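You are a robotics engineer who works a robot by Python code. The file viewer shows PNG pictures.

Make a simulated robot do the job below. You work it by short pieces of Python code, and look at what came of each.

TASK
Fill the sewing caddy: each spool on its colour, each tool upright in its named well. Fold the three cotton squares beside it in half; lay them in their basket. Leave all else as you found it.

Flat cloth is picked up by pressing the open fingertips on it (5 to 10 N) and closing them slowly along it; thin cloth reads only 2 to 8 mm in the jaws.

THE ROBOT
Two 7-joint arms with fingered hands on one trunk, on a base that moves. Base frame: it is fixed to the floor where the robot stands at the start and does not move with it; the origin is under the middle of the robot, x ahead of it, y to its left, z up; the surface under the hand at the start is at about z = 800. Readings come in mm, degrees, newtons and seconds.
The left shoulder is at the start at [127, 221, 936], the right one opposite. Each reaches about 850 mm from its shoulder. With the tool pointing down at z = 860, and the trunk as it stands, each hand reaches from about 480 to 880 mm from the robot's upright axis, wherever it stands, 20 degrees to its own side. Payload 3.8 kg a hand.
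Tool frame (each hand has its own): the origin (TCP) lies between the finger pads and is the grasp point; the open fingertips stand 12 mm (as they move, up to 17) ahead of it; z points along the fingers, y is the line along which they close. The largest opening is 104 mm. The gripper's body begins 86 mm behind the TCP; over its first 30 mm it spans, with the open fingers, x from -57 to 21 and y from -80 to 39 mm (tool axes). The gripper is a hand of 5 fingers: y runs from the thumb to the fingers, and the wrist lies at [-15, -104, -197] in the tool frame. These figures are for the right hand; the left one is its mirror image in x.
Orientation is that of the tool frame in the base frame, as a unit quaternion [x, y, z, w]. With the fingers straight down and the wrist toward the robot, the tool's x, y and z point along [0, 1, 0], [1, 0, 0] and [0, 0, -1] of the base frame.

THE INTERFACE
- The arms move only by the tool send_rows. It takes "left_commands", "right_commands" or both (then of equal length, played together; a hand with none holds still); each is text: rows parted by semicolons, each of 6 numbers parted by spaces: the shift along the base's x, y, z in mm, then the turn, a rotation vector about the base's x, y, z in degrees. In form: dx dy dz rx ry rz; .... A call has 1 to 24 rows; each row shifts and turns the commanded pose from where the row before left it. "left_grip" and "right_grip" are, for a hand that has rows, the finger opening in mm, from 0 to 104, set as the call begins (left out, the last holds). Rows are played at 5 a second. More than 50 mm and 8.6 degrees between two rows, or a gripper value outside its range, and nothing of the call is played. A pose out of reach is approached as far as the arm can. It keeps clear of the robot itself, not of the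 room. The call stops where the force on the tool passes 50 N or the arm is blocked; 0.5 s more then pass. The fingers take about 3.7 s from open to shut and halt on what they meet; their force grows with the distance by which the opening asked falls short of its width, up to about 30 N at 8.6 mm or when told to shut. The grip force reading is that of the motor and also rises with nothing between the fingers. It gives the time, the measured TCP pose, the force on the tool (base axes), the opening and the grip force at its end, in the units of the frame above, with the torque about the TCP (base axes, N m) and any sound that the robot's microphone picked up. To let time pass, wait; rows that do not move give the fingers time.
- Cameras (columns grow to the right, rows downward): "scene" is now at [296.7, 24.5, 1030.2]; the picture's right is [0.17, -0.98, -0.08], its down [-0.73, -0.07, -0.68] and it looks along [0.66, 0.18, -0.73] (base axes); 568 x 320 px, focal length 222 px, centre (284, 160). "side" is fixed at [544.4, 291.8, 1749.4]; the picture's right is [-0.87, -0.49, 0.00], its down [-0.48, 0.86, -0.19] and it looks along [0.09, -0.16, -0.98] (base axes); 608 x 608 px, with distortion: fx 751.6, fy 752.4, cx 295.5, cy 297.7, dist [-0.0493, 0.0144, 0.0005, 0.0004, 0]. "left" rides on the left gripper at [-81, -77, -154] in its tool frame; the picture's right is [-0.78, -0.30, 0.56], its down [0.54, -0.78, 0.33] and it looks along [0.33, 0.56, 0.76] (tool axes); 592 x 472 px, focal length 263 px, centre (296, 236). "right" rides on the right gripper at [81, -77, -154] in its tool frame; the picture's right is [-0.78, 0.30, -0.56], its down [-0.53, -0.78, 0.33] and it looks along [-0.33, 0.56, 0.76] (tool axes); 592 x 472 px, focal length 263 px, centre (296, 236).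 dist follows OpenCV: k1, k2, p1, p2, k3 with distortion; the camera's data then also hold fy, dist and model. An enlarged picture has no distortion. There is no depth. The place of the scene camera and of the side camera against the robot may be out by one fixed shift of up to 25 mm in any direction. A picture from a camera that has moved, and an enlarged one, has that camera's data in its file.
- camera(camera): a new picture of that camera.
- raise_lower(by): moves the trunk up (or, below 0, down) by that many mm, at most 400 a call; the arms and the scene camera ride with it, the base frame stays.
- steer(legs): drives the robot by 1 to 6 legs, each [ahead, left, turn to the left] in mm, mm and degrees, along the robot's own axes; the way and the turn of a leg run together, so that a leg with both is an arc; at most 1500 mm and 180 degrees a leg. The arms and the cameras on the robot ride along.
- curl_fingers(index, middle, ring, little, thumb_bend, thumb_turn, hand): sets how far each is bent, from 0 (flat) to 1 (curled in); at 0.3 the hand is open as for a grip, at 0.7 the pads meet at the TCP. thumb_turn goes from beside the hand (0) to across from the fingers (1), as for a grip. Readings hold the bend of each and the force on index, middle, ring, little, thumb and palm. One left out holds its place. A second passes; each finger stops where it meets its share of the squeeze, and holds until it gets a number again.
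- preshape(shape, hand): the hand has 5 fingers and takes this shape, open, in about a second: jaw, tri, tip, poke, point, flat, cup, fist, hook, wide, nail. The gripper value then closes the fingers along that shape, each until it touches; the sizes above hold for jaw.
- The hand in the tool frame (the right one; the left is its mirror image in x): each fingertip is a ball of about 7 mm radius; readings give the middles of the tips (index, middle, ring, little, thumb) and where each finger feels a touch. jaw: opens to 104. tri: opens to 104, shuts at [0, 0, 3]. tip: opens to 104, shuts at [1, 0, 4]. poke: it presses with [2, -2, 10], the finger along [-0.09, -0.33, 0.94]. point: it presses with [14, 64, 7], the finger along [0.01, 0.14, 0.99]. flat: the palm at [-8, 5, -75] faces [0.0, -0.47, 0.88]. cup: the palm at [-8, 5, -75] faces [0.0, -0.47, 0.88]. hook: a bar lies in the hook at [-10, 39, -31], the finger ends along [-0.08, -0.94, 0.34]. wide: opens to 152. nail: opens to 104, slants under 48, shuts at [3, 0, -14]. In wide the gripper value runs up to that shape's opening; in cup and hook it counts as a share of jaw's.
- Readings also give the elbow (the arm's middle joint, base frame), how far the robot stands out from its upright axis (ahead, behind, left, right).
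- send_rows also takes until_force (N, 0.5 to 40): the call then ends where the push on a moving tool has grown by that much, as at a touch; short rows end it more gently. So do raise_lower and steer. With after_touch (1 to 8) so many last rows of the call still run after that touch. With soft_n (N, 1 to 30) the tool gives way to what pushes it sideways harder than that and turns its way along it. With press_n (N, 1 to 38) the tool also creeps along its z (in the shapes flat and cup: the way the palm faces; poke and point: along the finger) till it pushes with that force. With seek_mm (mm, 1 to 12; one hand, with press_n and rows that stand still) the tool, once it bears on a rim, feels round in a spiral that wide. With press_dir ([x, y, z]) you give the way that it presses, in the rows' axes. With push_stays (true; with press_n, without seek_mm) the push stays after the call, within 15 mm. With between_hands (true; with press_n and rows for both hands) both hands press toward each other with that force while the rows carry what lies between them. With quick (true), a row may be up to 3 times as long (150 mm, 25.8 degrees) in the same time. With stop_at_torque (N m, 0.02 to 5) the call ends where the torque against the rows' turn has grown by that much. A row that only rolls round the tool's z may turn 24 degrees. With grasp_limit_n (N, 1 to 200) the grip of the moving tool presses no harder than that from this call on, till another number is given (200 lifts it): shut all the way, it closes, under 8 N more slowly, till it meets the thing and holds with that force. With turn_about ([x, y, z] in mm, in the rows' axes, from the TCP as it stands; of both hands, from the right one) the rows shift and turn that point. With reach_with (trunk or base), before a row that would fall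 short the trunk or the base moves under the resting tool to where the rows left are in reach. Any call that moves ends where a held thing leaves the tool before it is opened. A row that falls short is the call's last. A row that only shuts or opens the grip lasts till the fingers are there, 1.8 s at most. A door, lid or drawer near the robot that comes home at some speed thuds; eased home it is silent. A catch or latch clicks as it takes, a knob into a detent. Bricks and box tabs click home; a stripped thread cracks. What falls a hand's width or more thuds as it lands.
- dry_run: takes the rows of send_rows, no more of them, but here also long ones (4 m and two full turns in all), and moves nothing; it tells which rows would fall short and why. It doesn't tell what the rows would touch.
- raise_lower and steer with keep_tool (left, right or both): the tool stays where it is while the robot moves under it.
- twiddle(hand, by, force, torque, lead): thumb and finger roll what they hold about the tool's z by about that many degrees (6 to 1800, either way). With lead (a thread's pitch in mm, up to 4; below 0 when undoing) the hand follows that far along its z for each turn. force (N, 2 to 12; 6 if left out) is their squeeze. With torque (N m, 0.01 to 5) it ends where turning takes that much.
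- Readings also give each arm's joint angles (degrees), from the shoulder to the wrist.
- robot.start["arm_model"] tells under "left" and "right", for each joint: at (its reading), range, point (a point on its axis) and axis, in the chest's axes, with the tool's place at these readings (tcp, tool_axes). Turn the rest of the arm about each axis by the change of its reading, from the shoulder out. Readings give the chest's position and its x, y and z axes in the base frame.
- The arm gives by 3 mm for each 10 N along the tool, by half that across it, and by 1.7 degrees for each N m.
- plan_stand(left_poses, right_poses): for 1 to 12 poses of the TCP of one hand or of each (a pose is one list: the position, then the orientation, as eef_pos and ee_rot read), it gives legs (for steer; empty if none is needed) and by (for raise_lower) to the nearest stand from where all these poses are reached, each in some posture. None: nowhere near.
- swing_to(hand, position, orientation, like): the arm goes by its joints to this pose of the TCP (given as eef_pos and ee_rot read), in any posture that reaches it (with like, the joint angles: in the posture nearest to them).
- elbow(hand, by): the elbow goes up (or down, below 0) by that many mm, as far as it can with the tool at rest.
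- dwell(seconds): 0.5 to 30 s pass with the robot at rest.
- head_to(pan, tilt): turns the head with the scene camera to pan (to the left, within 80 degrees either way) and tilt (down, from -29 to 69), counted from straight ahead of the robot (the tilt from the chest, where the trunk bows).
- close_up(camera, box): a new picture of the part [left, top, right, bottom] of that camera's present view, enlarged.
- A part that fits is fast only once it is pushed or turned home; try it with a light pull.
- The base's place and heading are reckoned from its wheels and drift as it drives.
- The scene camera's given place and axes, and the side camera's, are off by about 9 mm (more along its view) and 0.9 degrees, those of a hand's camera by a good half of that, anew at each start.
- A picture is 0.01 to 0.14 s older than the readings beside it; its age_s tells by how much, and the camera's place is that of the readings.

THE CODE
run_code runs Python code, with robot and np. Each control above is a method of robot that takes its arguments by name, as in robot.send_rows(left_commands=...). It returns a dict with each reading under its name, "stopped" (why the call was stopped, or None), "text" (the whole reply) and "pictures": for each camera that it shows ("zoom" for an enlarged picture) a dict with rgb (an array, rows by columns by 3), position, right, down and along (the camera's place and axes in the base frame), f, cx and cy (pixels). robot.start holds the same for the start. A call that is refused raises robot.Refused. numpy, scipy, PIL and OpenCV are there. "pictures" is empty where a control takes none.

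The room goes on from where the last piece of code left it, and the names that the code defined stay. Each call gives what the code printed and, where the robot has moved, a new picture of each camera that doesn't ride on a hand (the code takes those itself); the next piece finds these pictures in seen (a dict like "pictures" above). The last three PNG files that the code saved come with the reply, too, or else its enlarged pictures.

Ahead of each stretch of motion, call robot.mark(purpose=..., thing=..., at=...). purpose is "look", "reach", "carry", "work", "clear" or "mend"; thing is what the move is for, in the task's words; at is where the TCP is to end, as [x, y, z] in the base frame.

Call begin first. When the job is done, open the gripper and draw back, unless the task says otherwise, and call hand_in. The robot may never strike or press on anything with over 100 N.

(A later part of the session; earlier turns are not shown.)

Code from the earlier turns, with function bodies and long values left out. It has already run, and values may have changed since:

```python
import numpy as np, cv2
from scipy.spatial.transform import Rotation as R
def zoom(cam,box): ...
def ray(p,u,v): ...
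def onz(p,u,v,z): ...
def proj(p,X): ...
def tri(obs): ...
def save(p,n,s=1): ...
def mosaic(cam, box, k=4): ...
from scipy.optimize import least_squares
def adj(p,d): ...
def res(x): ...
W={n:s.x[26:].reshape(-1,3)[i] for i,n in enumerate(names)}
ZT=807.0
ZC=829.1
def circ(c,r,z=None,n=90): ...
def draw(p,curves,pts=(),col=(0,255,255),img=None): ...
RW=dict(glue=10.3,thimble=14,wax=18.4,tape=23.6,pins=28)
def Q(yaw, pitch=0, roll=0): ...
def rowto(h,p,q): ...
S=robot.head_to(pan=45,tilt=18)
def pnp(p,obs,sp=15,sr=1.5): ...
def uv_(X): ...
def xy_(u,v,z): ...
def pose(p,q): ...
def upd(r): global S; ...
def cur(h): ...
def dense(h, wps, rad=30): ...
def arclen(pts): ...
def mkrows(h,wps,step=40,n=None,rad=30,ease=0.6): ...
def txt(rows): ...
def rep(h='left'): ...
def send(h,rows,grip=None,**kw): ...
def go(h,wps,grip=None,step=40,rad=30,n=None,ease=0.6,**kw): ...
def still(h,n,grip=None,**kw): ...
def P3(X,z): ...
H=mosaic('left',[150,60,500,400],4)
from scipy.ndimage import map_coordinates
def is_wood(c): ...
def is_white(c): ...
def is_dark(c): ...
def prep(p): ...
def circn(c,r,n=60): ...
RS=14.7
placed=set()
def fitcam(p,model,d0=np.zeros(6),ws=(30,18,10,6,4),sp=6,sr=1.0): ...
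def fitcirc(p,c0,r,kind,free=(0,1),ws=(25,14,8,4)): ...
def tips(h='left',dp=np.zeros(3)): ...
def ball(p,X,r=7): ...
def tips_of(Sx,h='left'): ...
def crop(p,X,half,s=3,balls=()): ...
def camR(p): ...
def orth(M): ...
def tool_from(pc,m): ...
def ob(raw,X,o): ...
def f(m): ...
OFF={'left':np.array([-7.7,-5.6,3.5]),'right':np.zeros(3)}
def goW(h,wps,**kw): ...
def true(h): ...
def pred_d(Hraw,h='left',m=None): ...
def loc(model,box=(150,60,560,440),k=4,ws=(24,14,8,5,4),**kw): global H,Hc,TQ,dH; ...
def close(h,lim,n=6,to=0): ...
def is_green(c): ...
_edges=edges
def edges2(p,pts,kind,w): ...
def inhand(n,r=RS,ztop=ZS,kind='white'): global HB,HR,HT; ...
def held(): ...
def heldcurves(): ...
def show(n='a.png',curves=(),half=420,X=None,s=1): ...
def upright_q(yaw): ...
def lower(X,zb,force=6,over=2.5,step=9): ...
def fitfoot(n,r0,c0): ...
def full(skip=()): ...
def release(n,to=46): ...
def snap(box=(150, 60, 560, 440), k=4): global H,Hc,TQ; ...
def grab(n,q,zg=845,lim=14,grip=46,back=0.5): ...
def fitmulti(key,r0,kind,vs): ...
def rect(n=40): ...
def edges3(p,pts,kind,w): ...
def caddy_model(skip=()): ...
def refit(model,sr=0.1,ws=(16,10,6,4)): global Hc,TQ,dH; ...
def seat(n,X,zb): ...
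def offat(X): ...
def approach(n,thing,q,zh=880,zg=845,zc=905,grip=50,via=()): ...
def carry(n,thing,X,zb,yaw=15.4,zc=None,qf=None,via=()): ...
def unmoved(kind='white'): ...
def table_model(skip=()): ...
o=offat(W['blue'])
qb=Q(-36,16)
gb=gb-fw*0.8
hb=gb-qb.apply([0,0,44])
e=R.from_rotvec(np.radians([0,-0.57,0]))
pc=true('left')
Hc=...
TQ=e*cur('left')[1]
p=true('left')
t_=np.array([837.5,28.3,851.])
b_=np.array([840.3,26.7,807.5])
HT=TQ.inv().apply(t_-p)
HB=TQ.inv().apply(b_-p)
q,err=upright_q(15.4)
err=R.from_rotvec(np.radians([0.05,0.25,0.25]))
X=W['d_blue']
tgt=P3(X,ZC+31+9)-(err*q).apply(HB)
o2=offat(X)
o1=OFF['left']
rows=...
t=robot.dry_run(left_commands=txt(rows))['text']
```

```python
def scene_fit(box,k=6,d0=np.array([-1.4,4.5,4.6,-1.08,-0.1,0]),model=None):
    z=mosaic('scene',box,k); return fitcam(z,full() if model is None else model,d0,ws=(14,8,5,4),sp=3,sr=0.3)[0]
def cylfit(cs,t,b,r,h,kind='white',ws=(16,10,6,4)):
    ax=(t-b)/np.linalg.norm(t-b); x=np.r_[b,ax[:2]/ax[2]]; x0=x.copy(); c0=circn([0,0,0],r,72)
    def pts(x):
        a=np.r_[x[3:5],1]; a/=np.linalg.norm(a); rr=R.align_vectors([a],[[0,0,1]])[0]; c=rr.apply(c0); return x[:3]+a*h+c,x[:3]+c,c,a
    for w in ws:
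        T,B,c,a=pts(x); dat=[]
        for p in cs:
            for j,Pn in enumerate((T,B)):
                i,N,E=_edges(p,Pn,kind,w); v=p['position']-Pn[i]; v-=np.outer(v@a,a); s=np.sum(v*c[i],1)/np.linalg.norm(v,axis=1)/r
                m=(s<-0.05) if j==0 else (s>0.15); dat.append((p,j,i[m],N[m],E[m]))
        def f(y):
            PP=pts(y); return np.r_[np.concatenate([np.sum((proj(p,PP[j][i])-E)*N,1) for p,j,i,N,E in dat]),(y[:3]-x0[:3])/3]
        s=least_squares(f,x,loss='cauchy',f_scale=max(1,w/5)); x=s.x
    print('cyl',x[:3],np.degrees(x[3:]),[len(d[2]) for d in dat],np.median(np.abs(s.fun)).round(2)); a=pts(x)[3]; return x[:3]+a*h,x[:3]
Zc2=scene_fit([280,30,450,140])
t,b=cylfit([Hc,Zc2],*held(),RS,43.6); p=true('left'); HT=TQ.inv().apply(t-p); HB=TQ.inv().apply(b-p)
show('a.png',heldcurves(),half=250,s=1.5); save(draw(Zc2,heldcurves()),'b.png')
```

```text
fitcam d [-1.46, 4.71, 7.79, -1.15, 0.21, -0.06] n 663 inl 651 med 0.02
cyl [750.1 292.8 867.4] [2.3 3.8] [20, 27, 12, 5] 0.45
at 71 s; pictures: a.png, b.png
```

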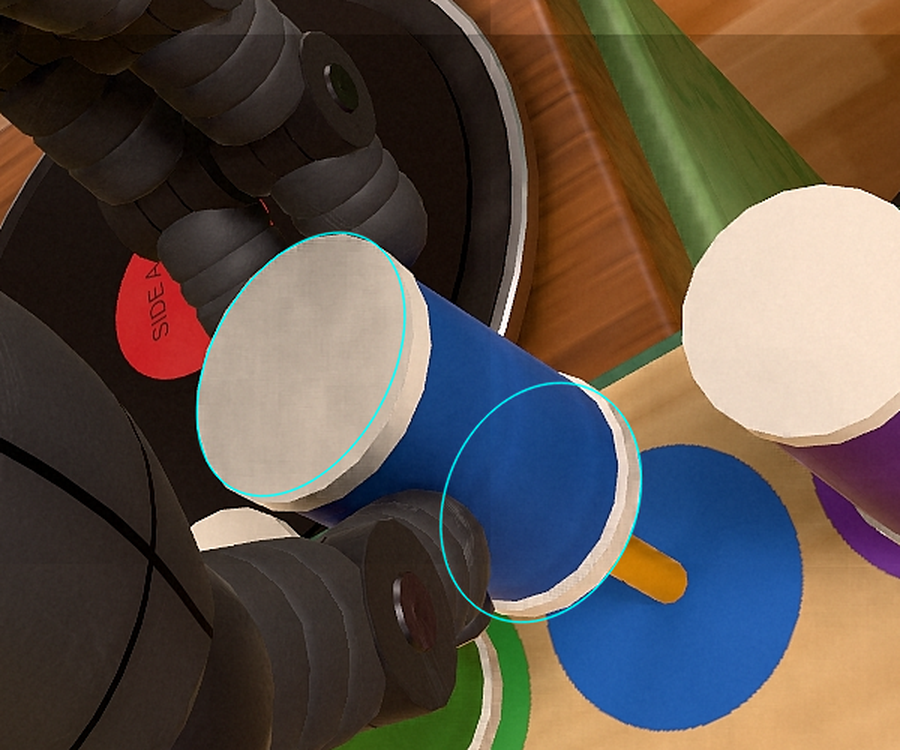

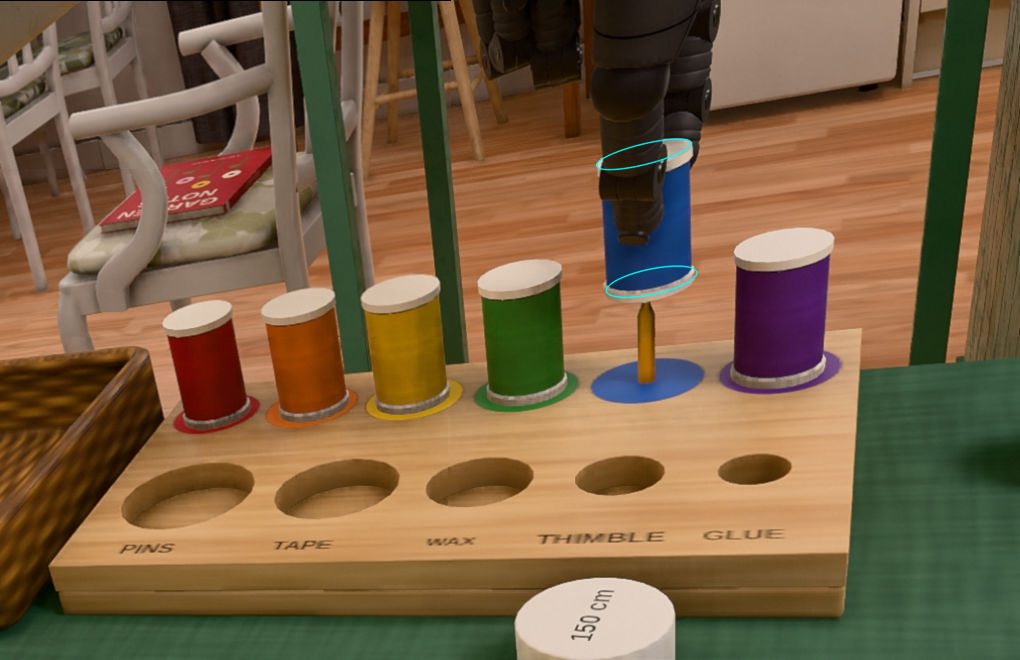

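```python
_e0=_edges
def _edges(p,pts,kind,w):
    if kind!='pale': return _e0(p,pts,kind,w)
    im=prep(p); uv=proj(p,pts); t=np.roll(uv,-1,0)-np.roll(uv,1,0); nrm=np.c_[t[:,1],-t[:,0]]; nrm/=np.linalg.norm(nrm,axis=1)[:,None]
    if np.mean(np.sum(nrm*(uv-uv.mean(0)),1))<0: nrm=-nrm
    s=np.arange(-w-5,w+5.01,0.5); g=uv[:,None,:]+nrm[:,None,:]*s[None,:,None]
    ok=(g[...,0].min(1)>1)&(g[...,1].min(1)>1)&(g[...,0].max(1)<im.shape[1]-2)&(g[...,1].max(1)<im.shape[0]-2)
    c=np.stack([map_coordinates(im[...,k],[g[...,1]-0.5,g[...,0]-0.5],order=1,mode='nearest') for k in range(3)],-1)
    gr=np.linalg.norm(c[:,11:-9]-c[:,9:-11],axis=-1); ci=c[:,6:-14]; co=c[:,14:-6]; ss=s[10:-10]
    pale=lambda c:(c.min(-1)>105)&(c.min(-1)>0.7*c.max(-1))
    sc=gr*(pale(ci)&~pale(co))*np.exp(-0.5*(ss/w)**2); j=sc.argmax(1); i=np.arange(len(pts)); ok&=sc[i,j]>3
    return np.where(ok)[0],nrm[ok],(uv+nrm*ss[j][:,None])[ok]
t,b=cylfit([Hc,Zc2],t+[1,1,-1.5],b+[1,1,-1.5],RS,43.6,'pale',ws=(8,6,4)); p=true('left'); HT=TQ.inv().apply(t-p); HB=TQ.inv().apply(b-p)
show('a.png',heldcurves(),half=250,s=1.5); save(draw(Zc2,heldcurves())[100:420,520:860],'b.png',3)
```

```text
cyl [750.4 292.7 867.4] [1.4 3.6] [37, 28, 19, 25] 0.49
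at 71 s; pictures: a.png, b.png
```

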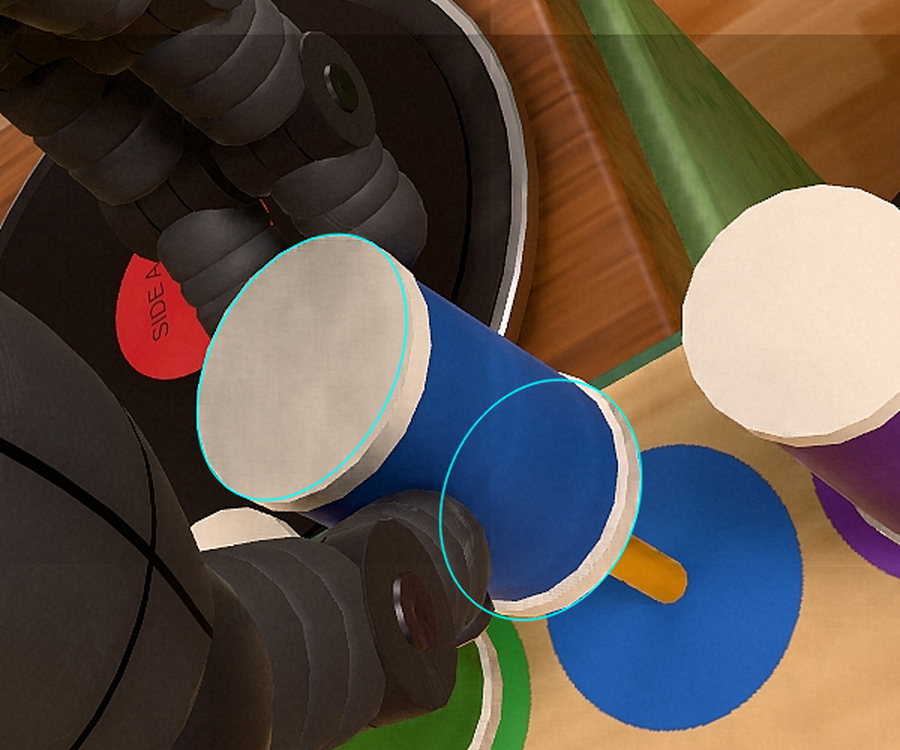

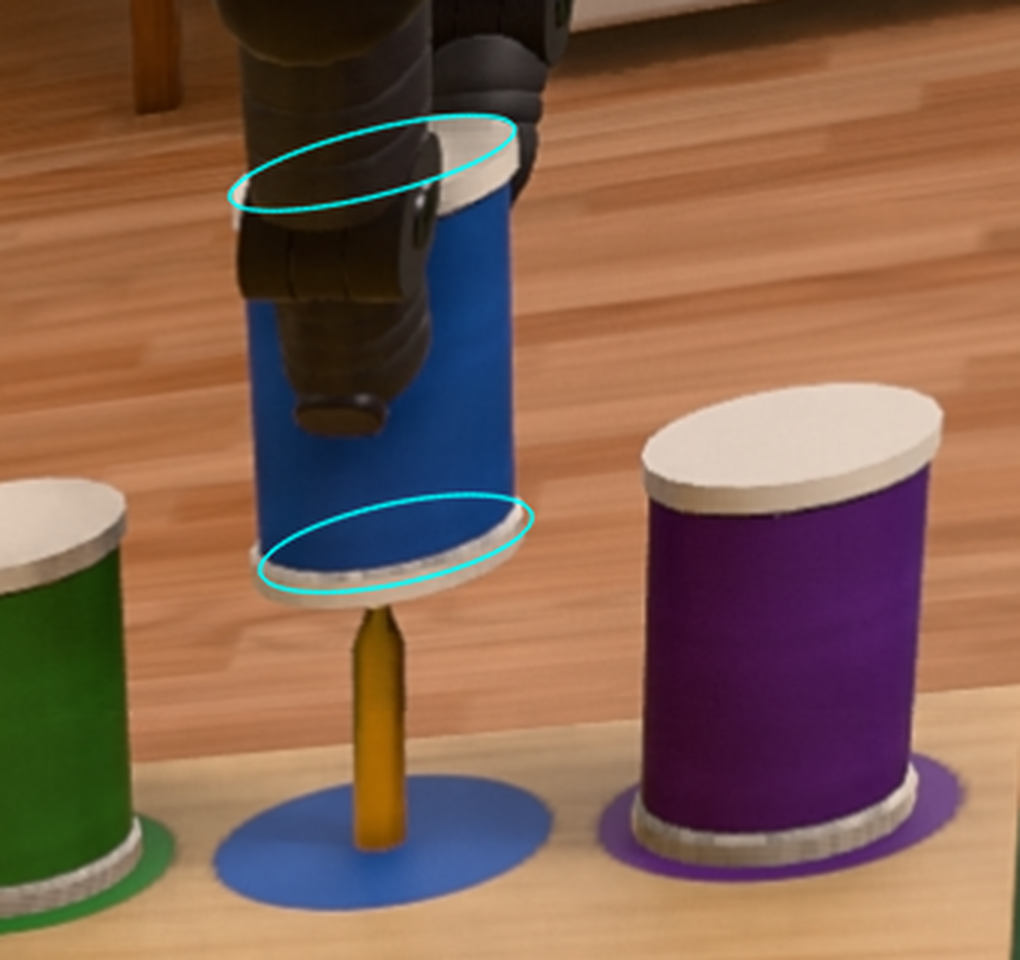

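```python
t,b=cylfit([Hc,Zc2],t,b+[1,1,-1.9],RS,45.5,'pale',ws=(8,6,4)); p=true('left'); HT=TQ.inv().apply(t-p); HB=TQ.inv().apply(b-p)
show('a.png',heldcurves(),half=250,s=1); save(draw(Zc2,heldcurves())[100:420,520:860],'b.png',2); print(t,b,W['d_blue'])
```

```text
cyl [751.6 294.1 865.2] [-0.6  1.2] [37, 28, 18, 18] 0.13
[751.1 295.1 910.7] [751.6 294.1 865.2] [751.  294.8 829.1]
at 71 s; pictures: a.png, b.png
```

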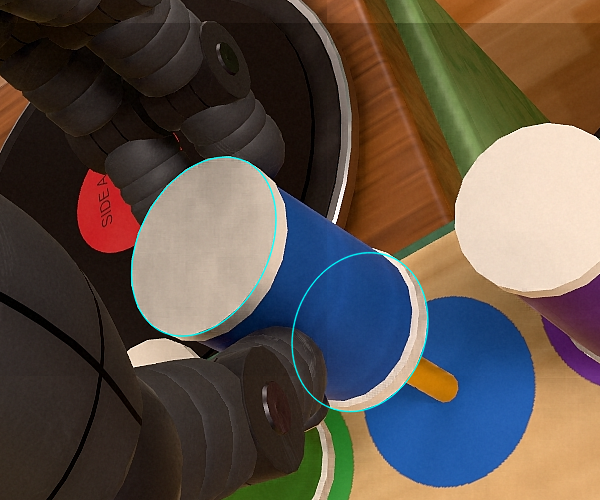

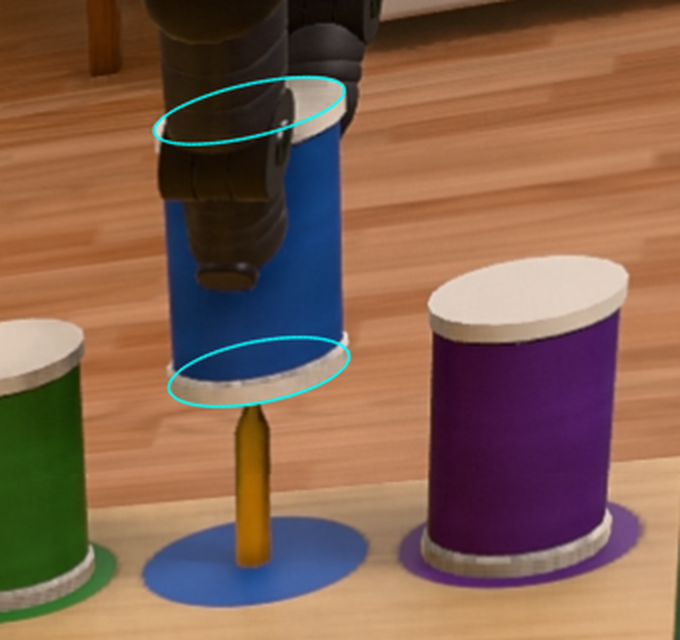

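```python
ok=seat('blue',W['d_blue'],ZC)
if ok:
    release('blue spool'); placed.add('blue')
    approach('pins','pincushion',Q(-25),zh=885,zg=831,zc=912,grip=74,via=[(np.array([722,170,916.]),Q(-5))])
    save(draw(Hc,[circ(W['pins'],25.6,ZT),circ(W['pins'],25.6,831),circ(W['thimble'],11.6,ZT),circ(W['glue'],8.2,ZT),circ(W['glue'],8.2)],[W[k] for k in('p1','p2','p3','p4')]),'a.png')
    save(mosaic('right',[180,100,280,200],6),'b.png')
```

```text
left t 72.7 pos [762.8, 300.4, 861.6] F [0.3, -0.8, 2.8] w 21.3 ff [4.8, 5.2, 0.0, 0.0, 9.5, 0.0] stop None
corr [-0.6  0.7  0. ] bottom now [750.9 294.4 828.7]
fitcam d [-0.58, 3.37, -2.9, 0.32, -0.3, 0.02] n 313 inl 289 med 0.52
offset [-9.6 -4.   5.7] rot [-0.03, 0.14, 0.25] true [753.2 296.4 867.3]
seated? [751.1 295.2 875.2] [751.3 294.2 829.7]
left t 74.3 pos [762.7, 300.5, 860.7] F [-0.1, -0.1, 0.2] w 46.2 ff [0.1, 0.1, 0.0, 0.0, 0.0, 0.1] stop None
left t 77.0 pos [694.3, 20.7, 882.0] F [0.0, 0.1, 0.4] w 73.3 ff [0.1, 0.1, 0.0, 0.0, 0.0, 0.0] stop None
fitcam d [2.12, 1.45, -5.16, -0.19, -0.59, -0.1] n 76 inl 74 med 0.5
offset [-7.5  0.1  5.1] rot [-0.08, -0.03, 0.17] true [686.8  20.8 887.1]
at 77 s; pictures: scene, side, c.png, a.png, b.png
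```

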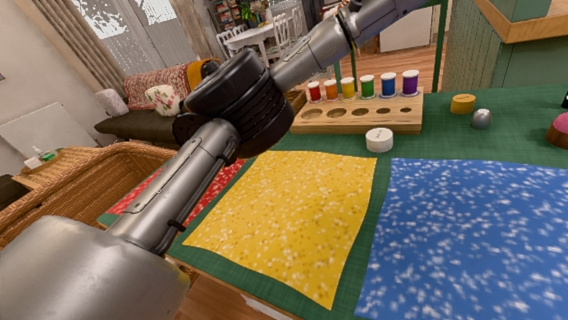

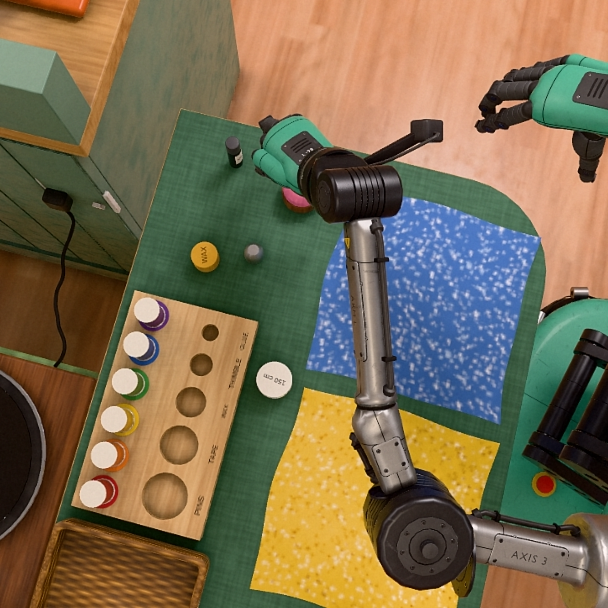

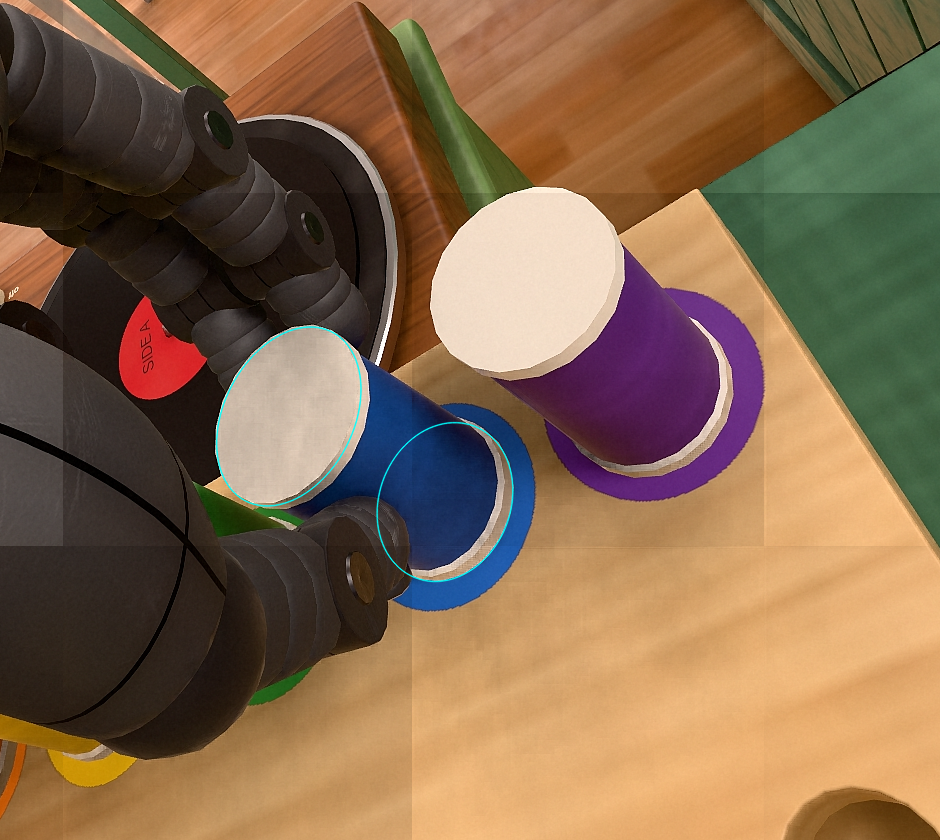

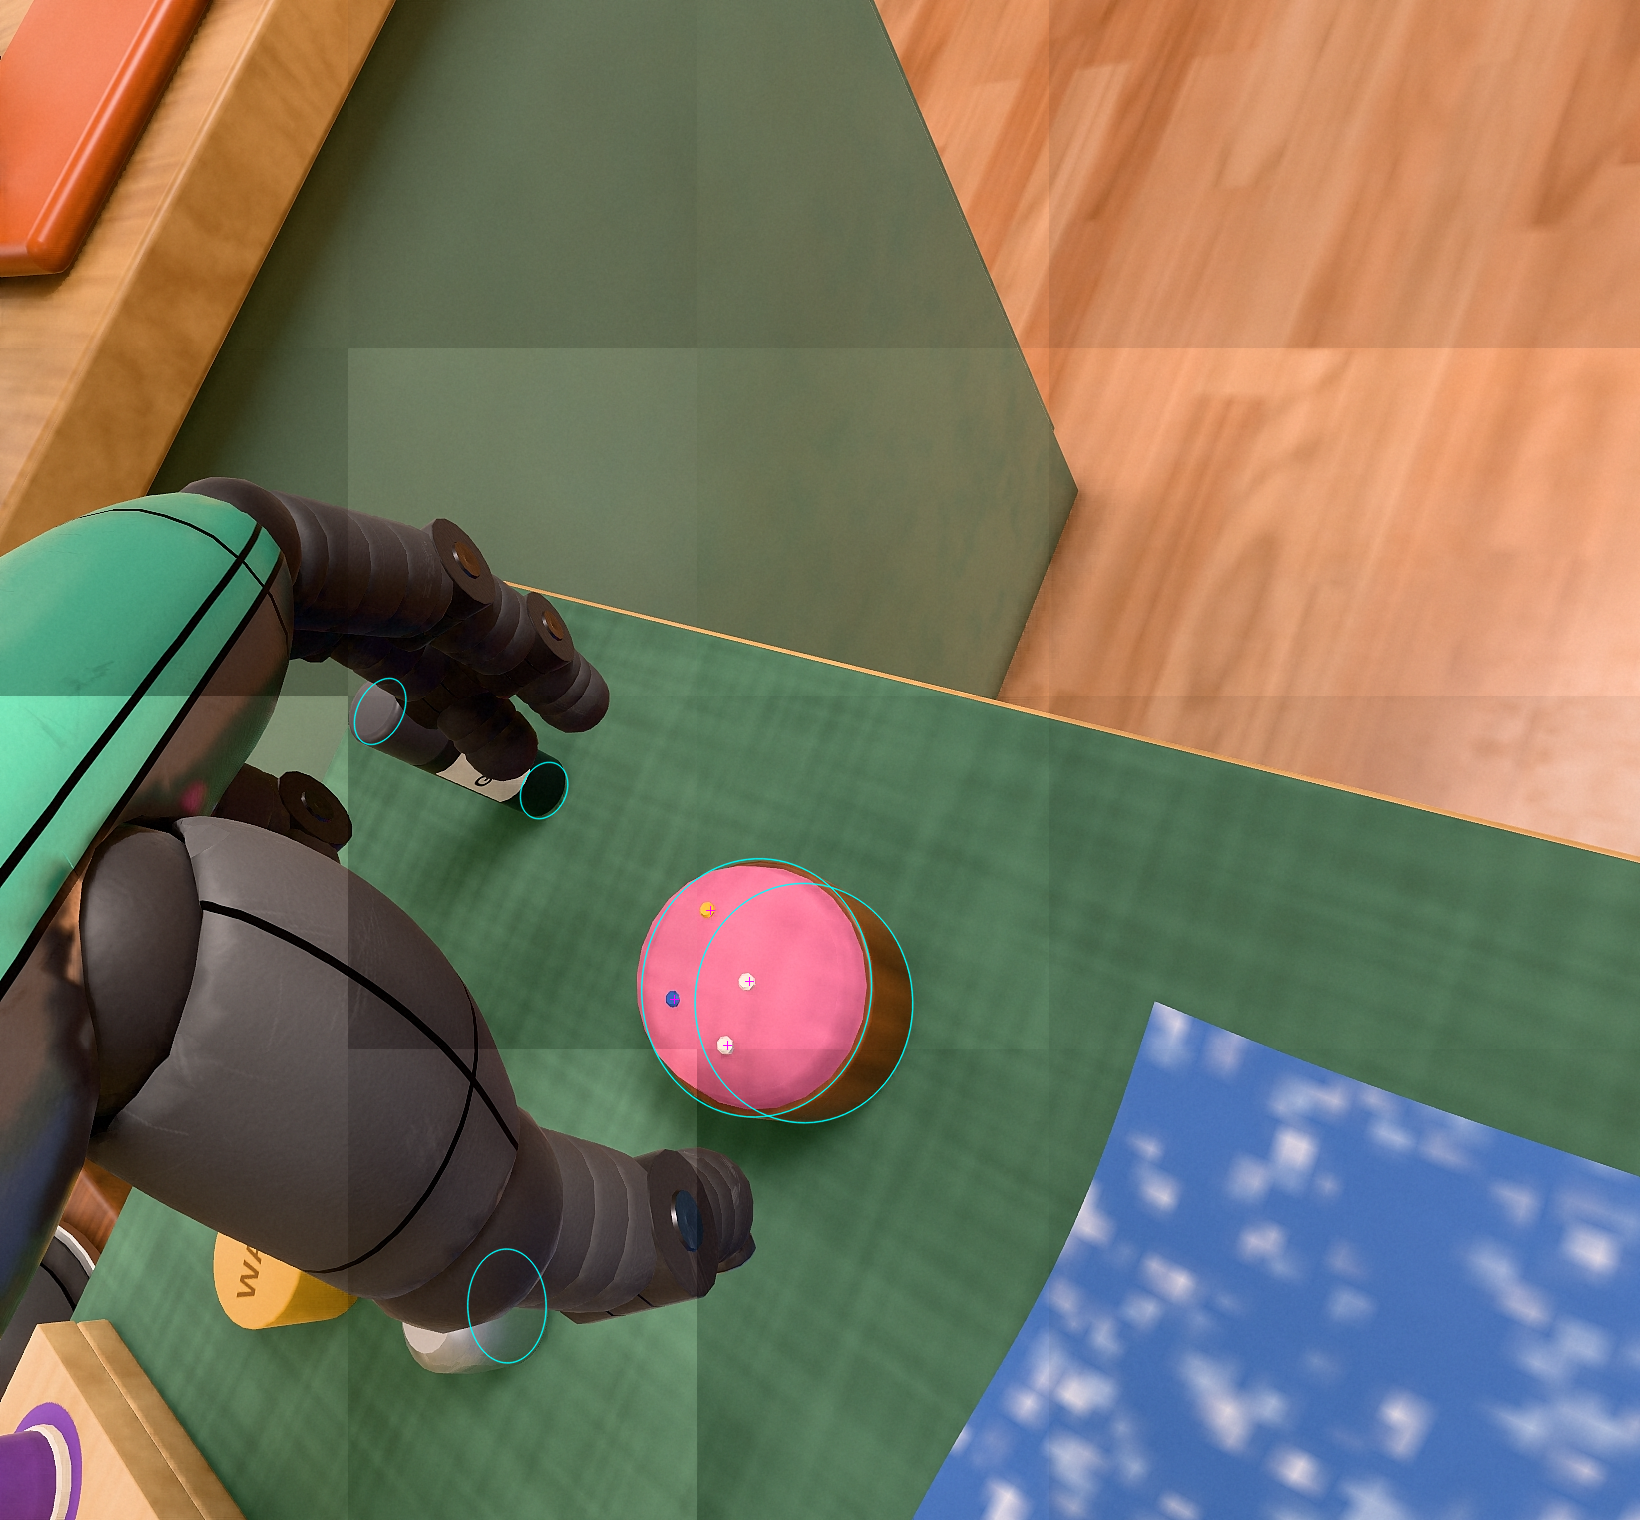

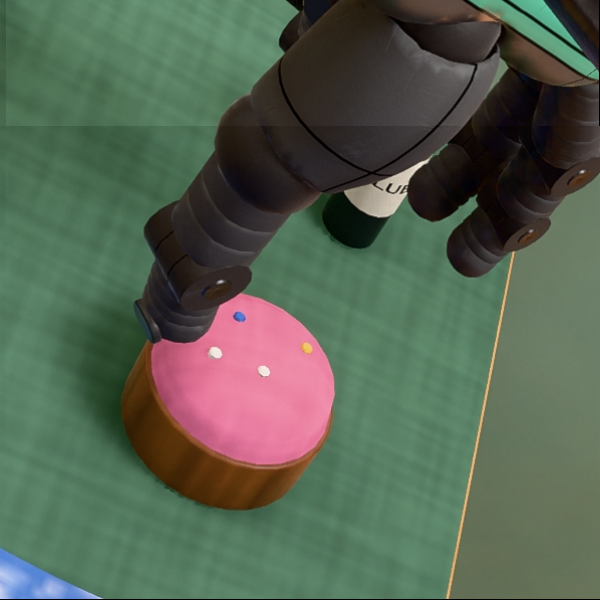

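```python
OFF['left']=OFF['left']+[0.2,0.3,0]
grab('pins',Q(-25),zg=829.7,grip=66,back=-0.5)
snap(); b=fitcirc(Hc,P3(W['pins'],ZT),25.4,'foot')
sh=b-P3(W['pins'],ZT); print(sh)
HR=25.4; p=true('left'); HB=TQ.inv().apply(b-p); HT=TQ.inv().apply(b+[0,0,24]-p); print(HB)
im=draw(Hc,heldcurves(),[W[k]+sh for k in('p1','p2','p3','p4')]); save(im[550:1300,300:1100],'a.png')
save(mosaic('right',[180,100,280,200],6),'b.png')
```

```text
left t 78.3 pos [693.8, 21.5, 824.4] F [-0.1, -0.1, 0.5] w 66.0 ff [0.0, 0.0, 0.0, 0.0, 0.0, 0.1] stop None
left t 80.0 pos [693.5, 21.2, 824.6] F [-0.1, -0.4, 0.6] w 44.0 ff [6.5, 6.7, 0.1, 0.0, 13.3, 0.1] stop None
[[-8.8, 28.2, 4.2], [9.3, 29.2, 4.6], [25.2, -5.8, -59.4], [35.7, -7.4, -66.0], [0.5, -31.1, 2.6]]
fitcirc [685.3  21.4 807. ] n 21 inl 21 med 0.36
[-0.3 -0.1  0. ]
[-0.6 -0.7 22.7]
at 80 s; pictures: scene, side, a.png, b.png
```

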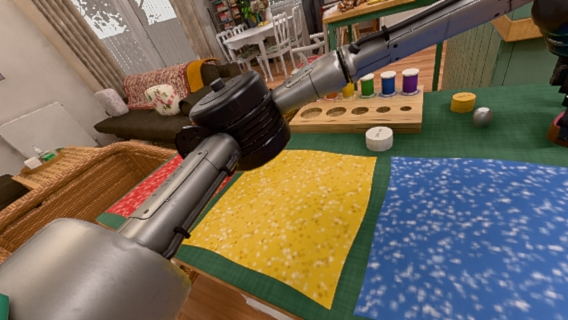

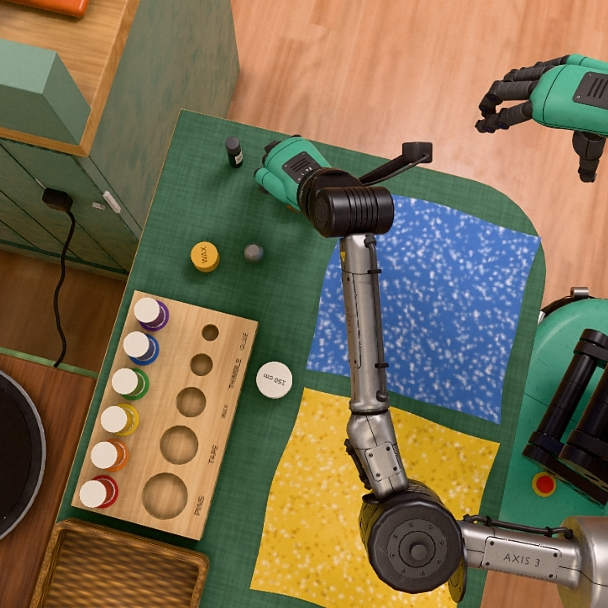

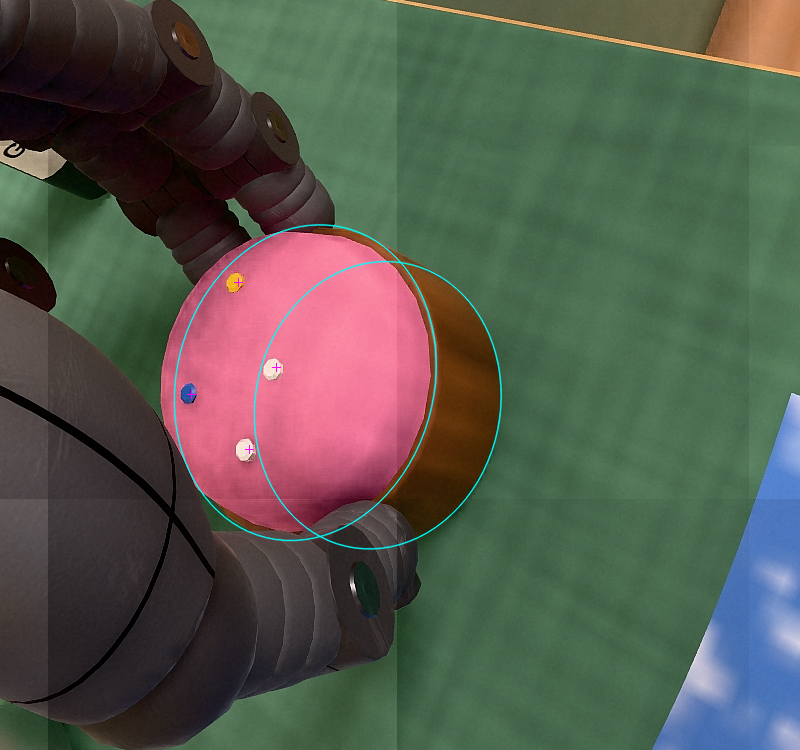

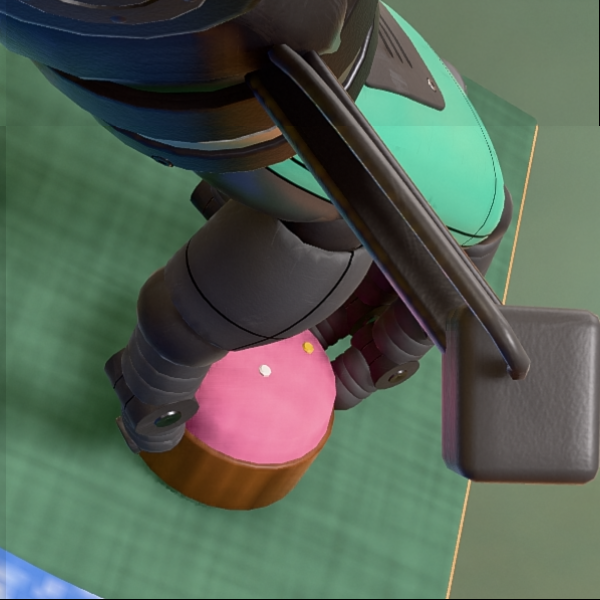

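```python
E0=R.identity()
carry('pins','pincushion',W['w_pins'],ZC+9,zc=876,qf=(Q(-35),E0),via=[(xy_(700,60,886),Q(-30))])
show('b.png',heldcurves()+[circ(W['w_pins'],RW['pins'])])
Zc2=scene_fit([260,40,450,150],model=caddy_model()); save(draw(Zc2,heldcurves()+[circ(W['w_pins'],RW['pins'])]),'c.png')
```

```text
left t 83.5 pos [647.7, 436.1, 855.9] F [-0.4, 0.2, 0.2] w 43.6 ff [6.4, 6.8, 0.0, 0.0, 13.2, 0.0] stop None
fitcam d [2.35, -7.18, -5.38, -0.1, -0.23, -0.3] n 521 inl 501 med 0.48
offset [-8.2 -7.   4.5] rot [0.06, 0.34, 0.05] true [639.5 429.1 860.4]
held (array([638.5, 429. , 861.7]), array([638.5, 429. , 837.7])) target [637.9 429.4 829.1]
fitcam d [-1.21, 4.38, 7.82, -1.12, 0.25, -0.05] n 541 inl 524 med 0.47
at 83 s; pictures: scene, side, b.png, c.png
```

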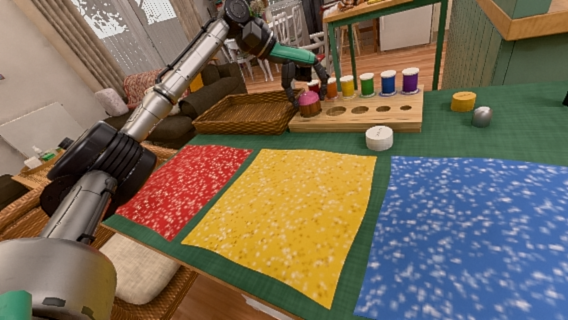

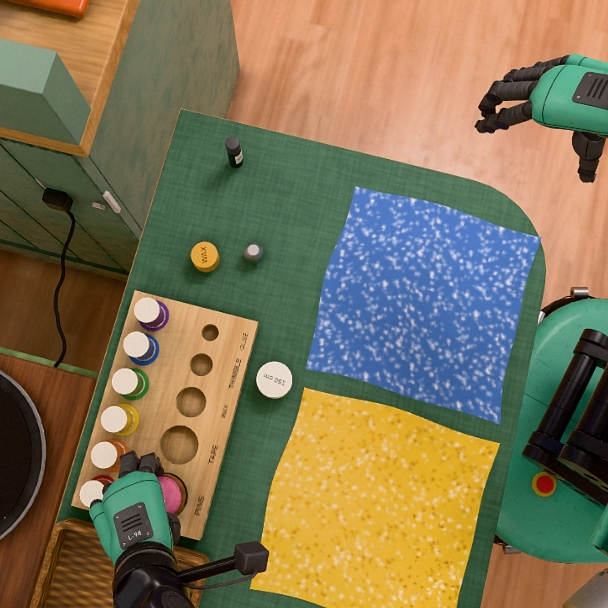

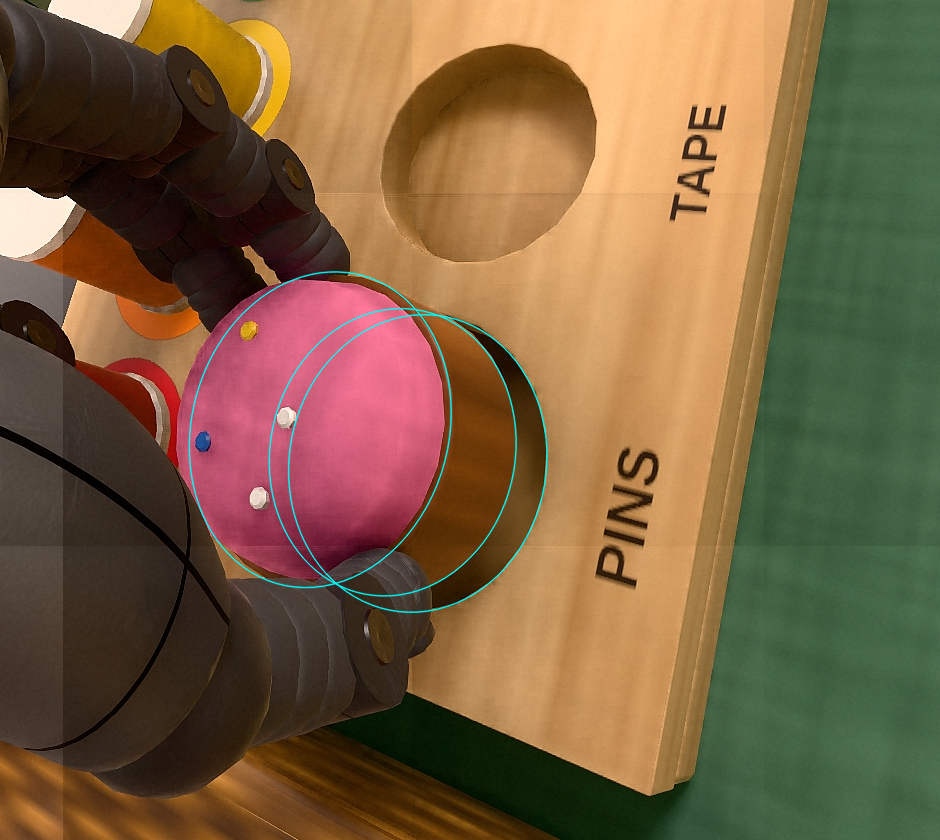

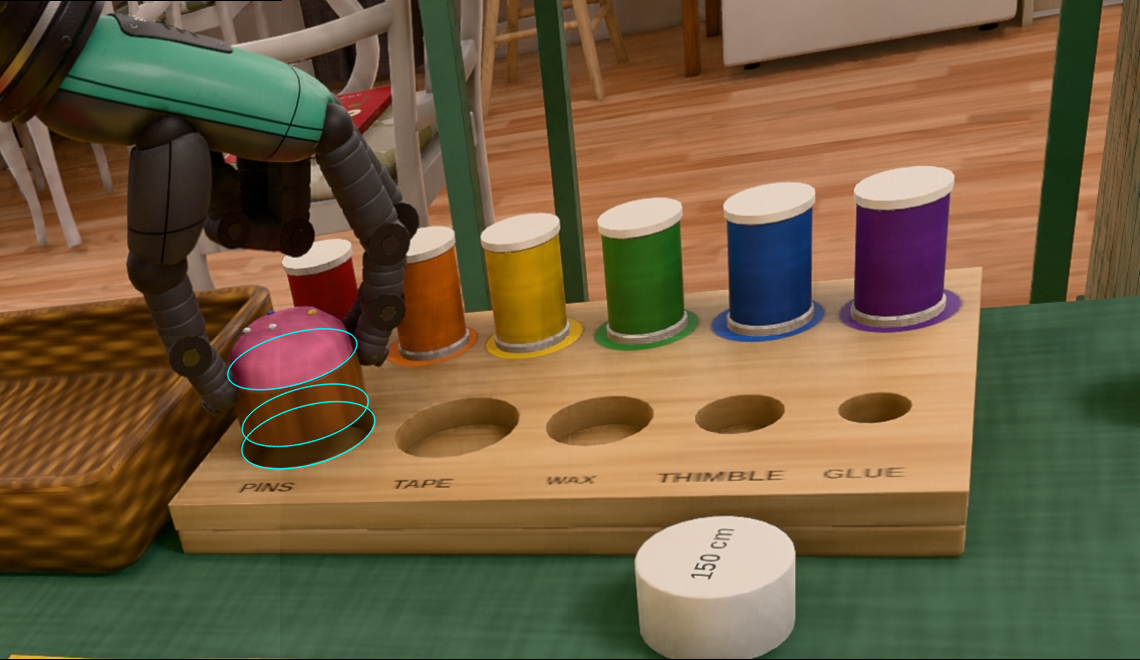

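```python
r=lower(W['w_pins'],ZC-12,force=5,over=1.0,step=7); print(S['left_touch'])
loc(caddy_model()); t,b=held(); print(t,b); show('c.png',heldcurves())
if b[2]<ZC-8:
    release('pincushion',58); placed.add('pins')
    approach('tape','tape measure',Q(-50),zh=865,zg=831,zc=884,grip=58)
```

```text
left t 84.9 pos [647.5, 435.9, 836.4] F [0.1, 0.5, 2.8] w 43.6 ff [6.4, 6.7, 0.0, 0.0, 13.6, 0.0] stop None
corr [-0.5  0.4  0. ] bottom now [638.3 428.8 818.2]
[[-8.1, 24.4, 3.9], [7.2, 24.7, 3.5], None, None, [-0.2, -26.6, 2.9]]
fitcam d [2.27, -7.23, -4.56, -0.08, -0.14, -0.3] n 448 inl 431 med 0.49
offset [-8.4 -6.8  5. ] rot [0.09, 0.43, 0.11] true [639.1 429.1 841.4]
[638.1 429.1 842.7] [638.1 429.1 818.7]
left t 86.4 pos [648.0, 435.7, 834.9] F [0.0, -0.2, 0.0] w 57.2 ff [0.0, 0.1, 0.0, 0.0, 0.0, 0.0] stop None
left t 88.5 pos [601.9, 249.4, 859.7] F [0.3, 0.0, 0.5] w 57.2 ff [0.0, 0.0, 0.1, 0.0, 0.0, 0.1] stop None
fitcam d [3.15, -7.61, -4.55, -0.1, -0.23, -0.19] n 244 inl 234 med 0.48
offset [-7.  -4.3  5.4] rot [0.28, 0.35, 0.13] true [594.9 245.1 865.1]
at 88 s; pictures: scene, side, c.png, a.png
```

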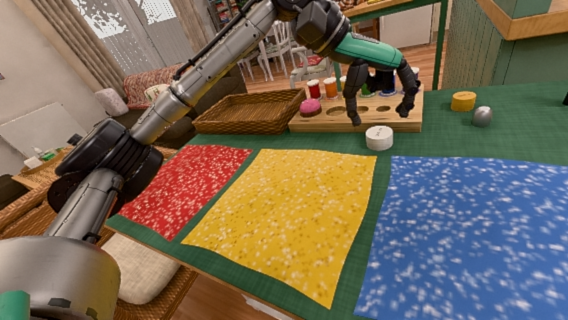

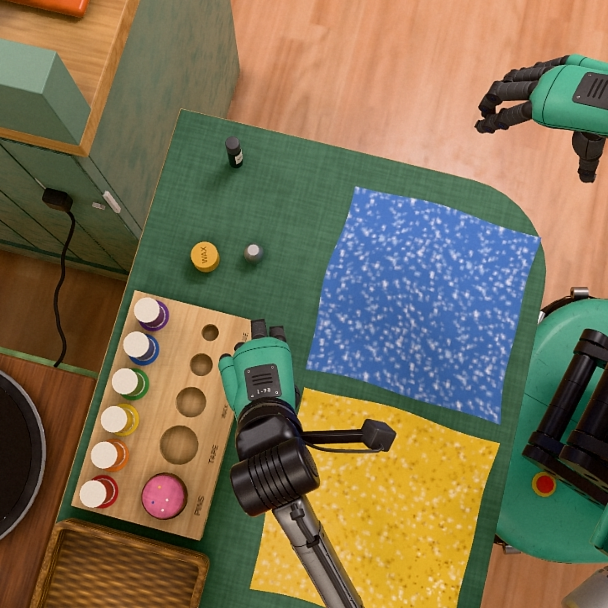

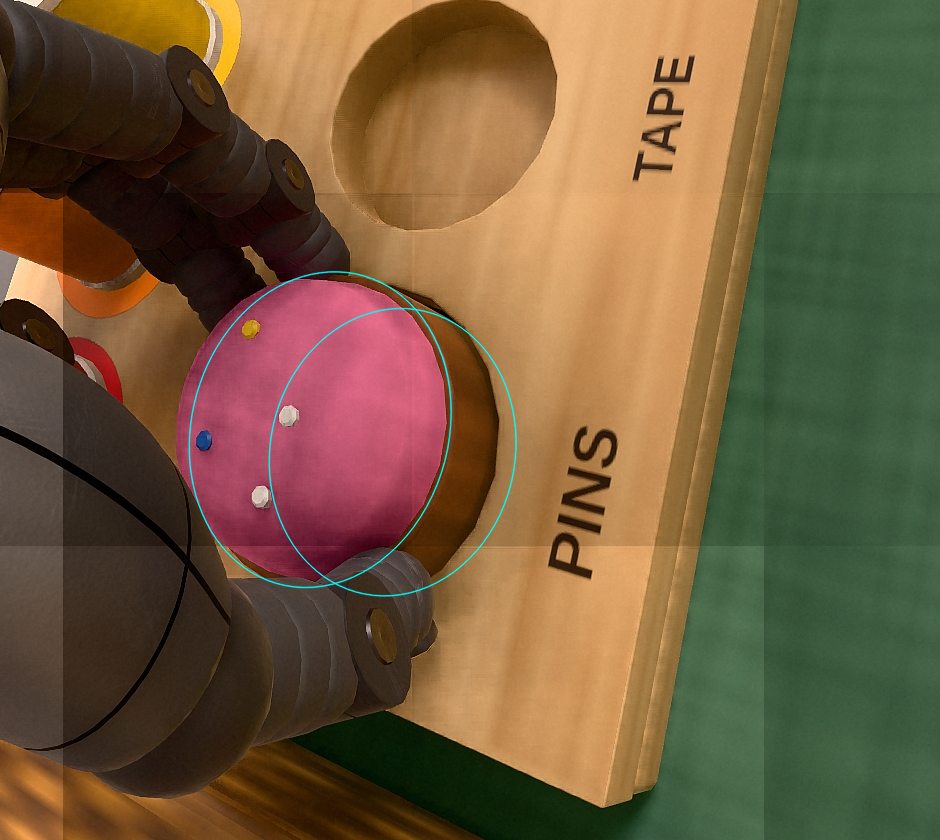

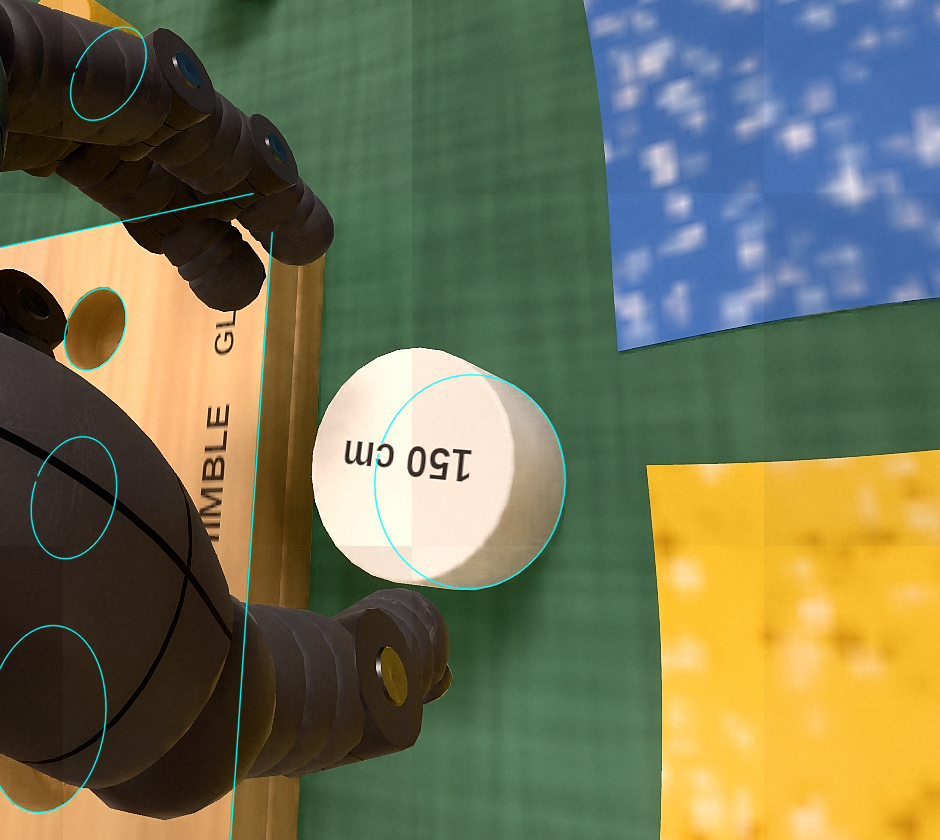

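```python
grab('tape',Q(-50),zg=829.8,grip=56,back=-0.5)
loc(full(skip=['tape'])); inhand('tape',21.3,831.6); show('a.png',heldcurves())
carry('tape','tape measure',W['w_tape'],ZC+8,zc=866,qf=(Q(-30),E0))
show('b.png',heldcurves()+[circ(W['w_tape'],RW['tape'])])
```

```text
left t 89.2 pos [602.6, 251.0, 824.3] F [0.2, 0.1, 0.4] w 56.1 ff [0.1, 0.0, 0.0, 0.0, 0.0, 0.0] stop None
left t 90.9 pos [602.7, 251.1, 824.5] F [0.1, 0.0, 0.3] w 37.4 ff [6.2, 6.0, 0.1, 0.0, 12.4, 0.0] stop None
[[-8.4, 24.9, 4.6], [9.1, 24.2, 2.7], [25.1, -6.7, -60.3], [35.6, -8.8, -65.9], [0.1, -26.9, 3.4]]
fitcam d [2.57, -8.62, -4.88, 0.11, -0.42, -0.09] n 111 inl 111 med 0.45
offset [-7.  -4.5  5.4] rot [0.49, 0.07, 0.25] true [595.7 246.6 829.9]
fitcirc [594.1 246.7 831.6] n 46 inl 38 med 1.04
fitcirc [594.3 246.7 807. ] n 23 inl 23 med 0.07
top [-1.2 -1.1 -1.7] bottom [-1.1 -0.8 22.9] lean [-0.2  0.  24.6]
left t 92.6 pos [663.8, 376.4, 855.3] F [0.2, -0.2, 0.6] w 37.0 ff [6.2, 6.5, 0.0, 0.1, 12.5, 0.1] stop None
fitcam d [2.19, -5.05, -5.25, -0.06, -0.18, -0.24] n 429 inl 405 med 0.49
offset [-8.3 -5.5  4.6] rot [0.15, 0.31, 0.07] true [655.5 370.9 859.9]
held (array([653.9, 370.4, 861.6]), array([654. , 370.6, 837. ])) target [654.2 370.5 829.1]
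at 93 s; pictures: scene, side, a.png, b.png
```

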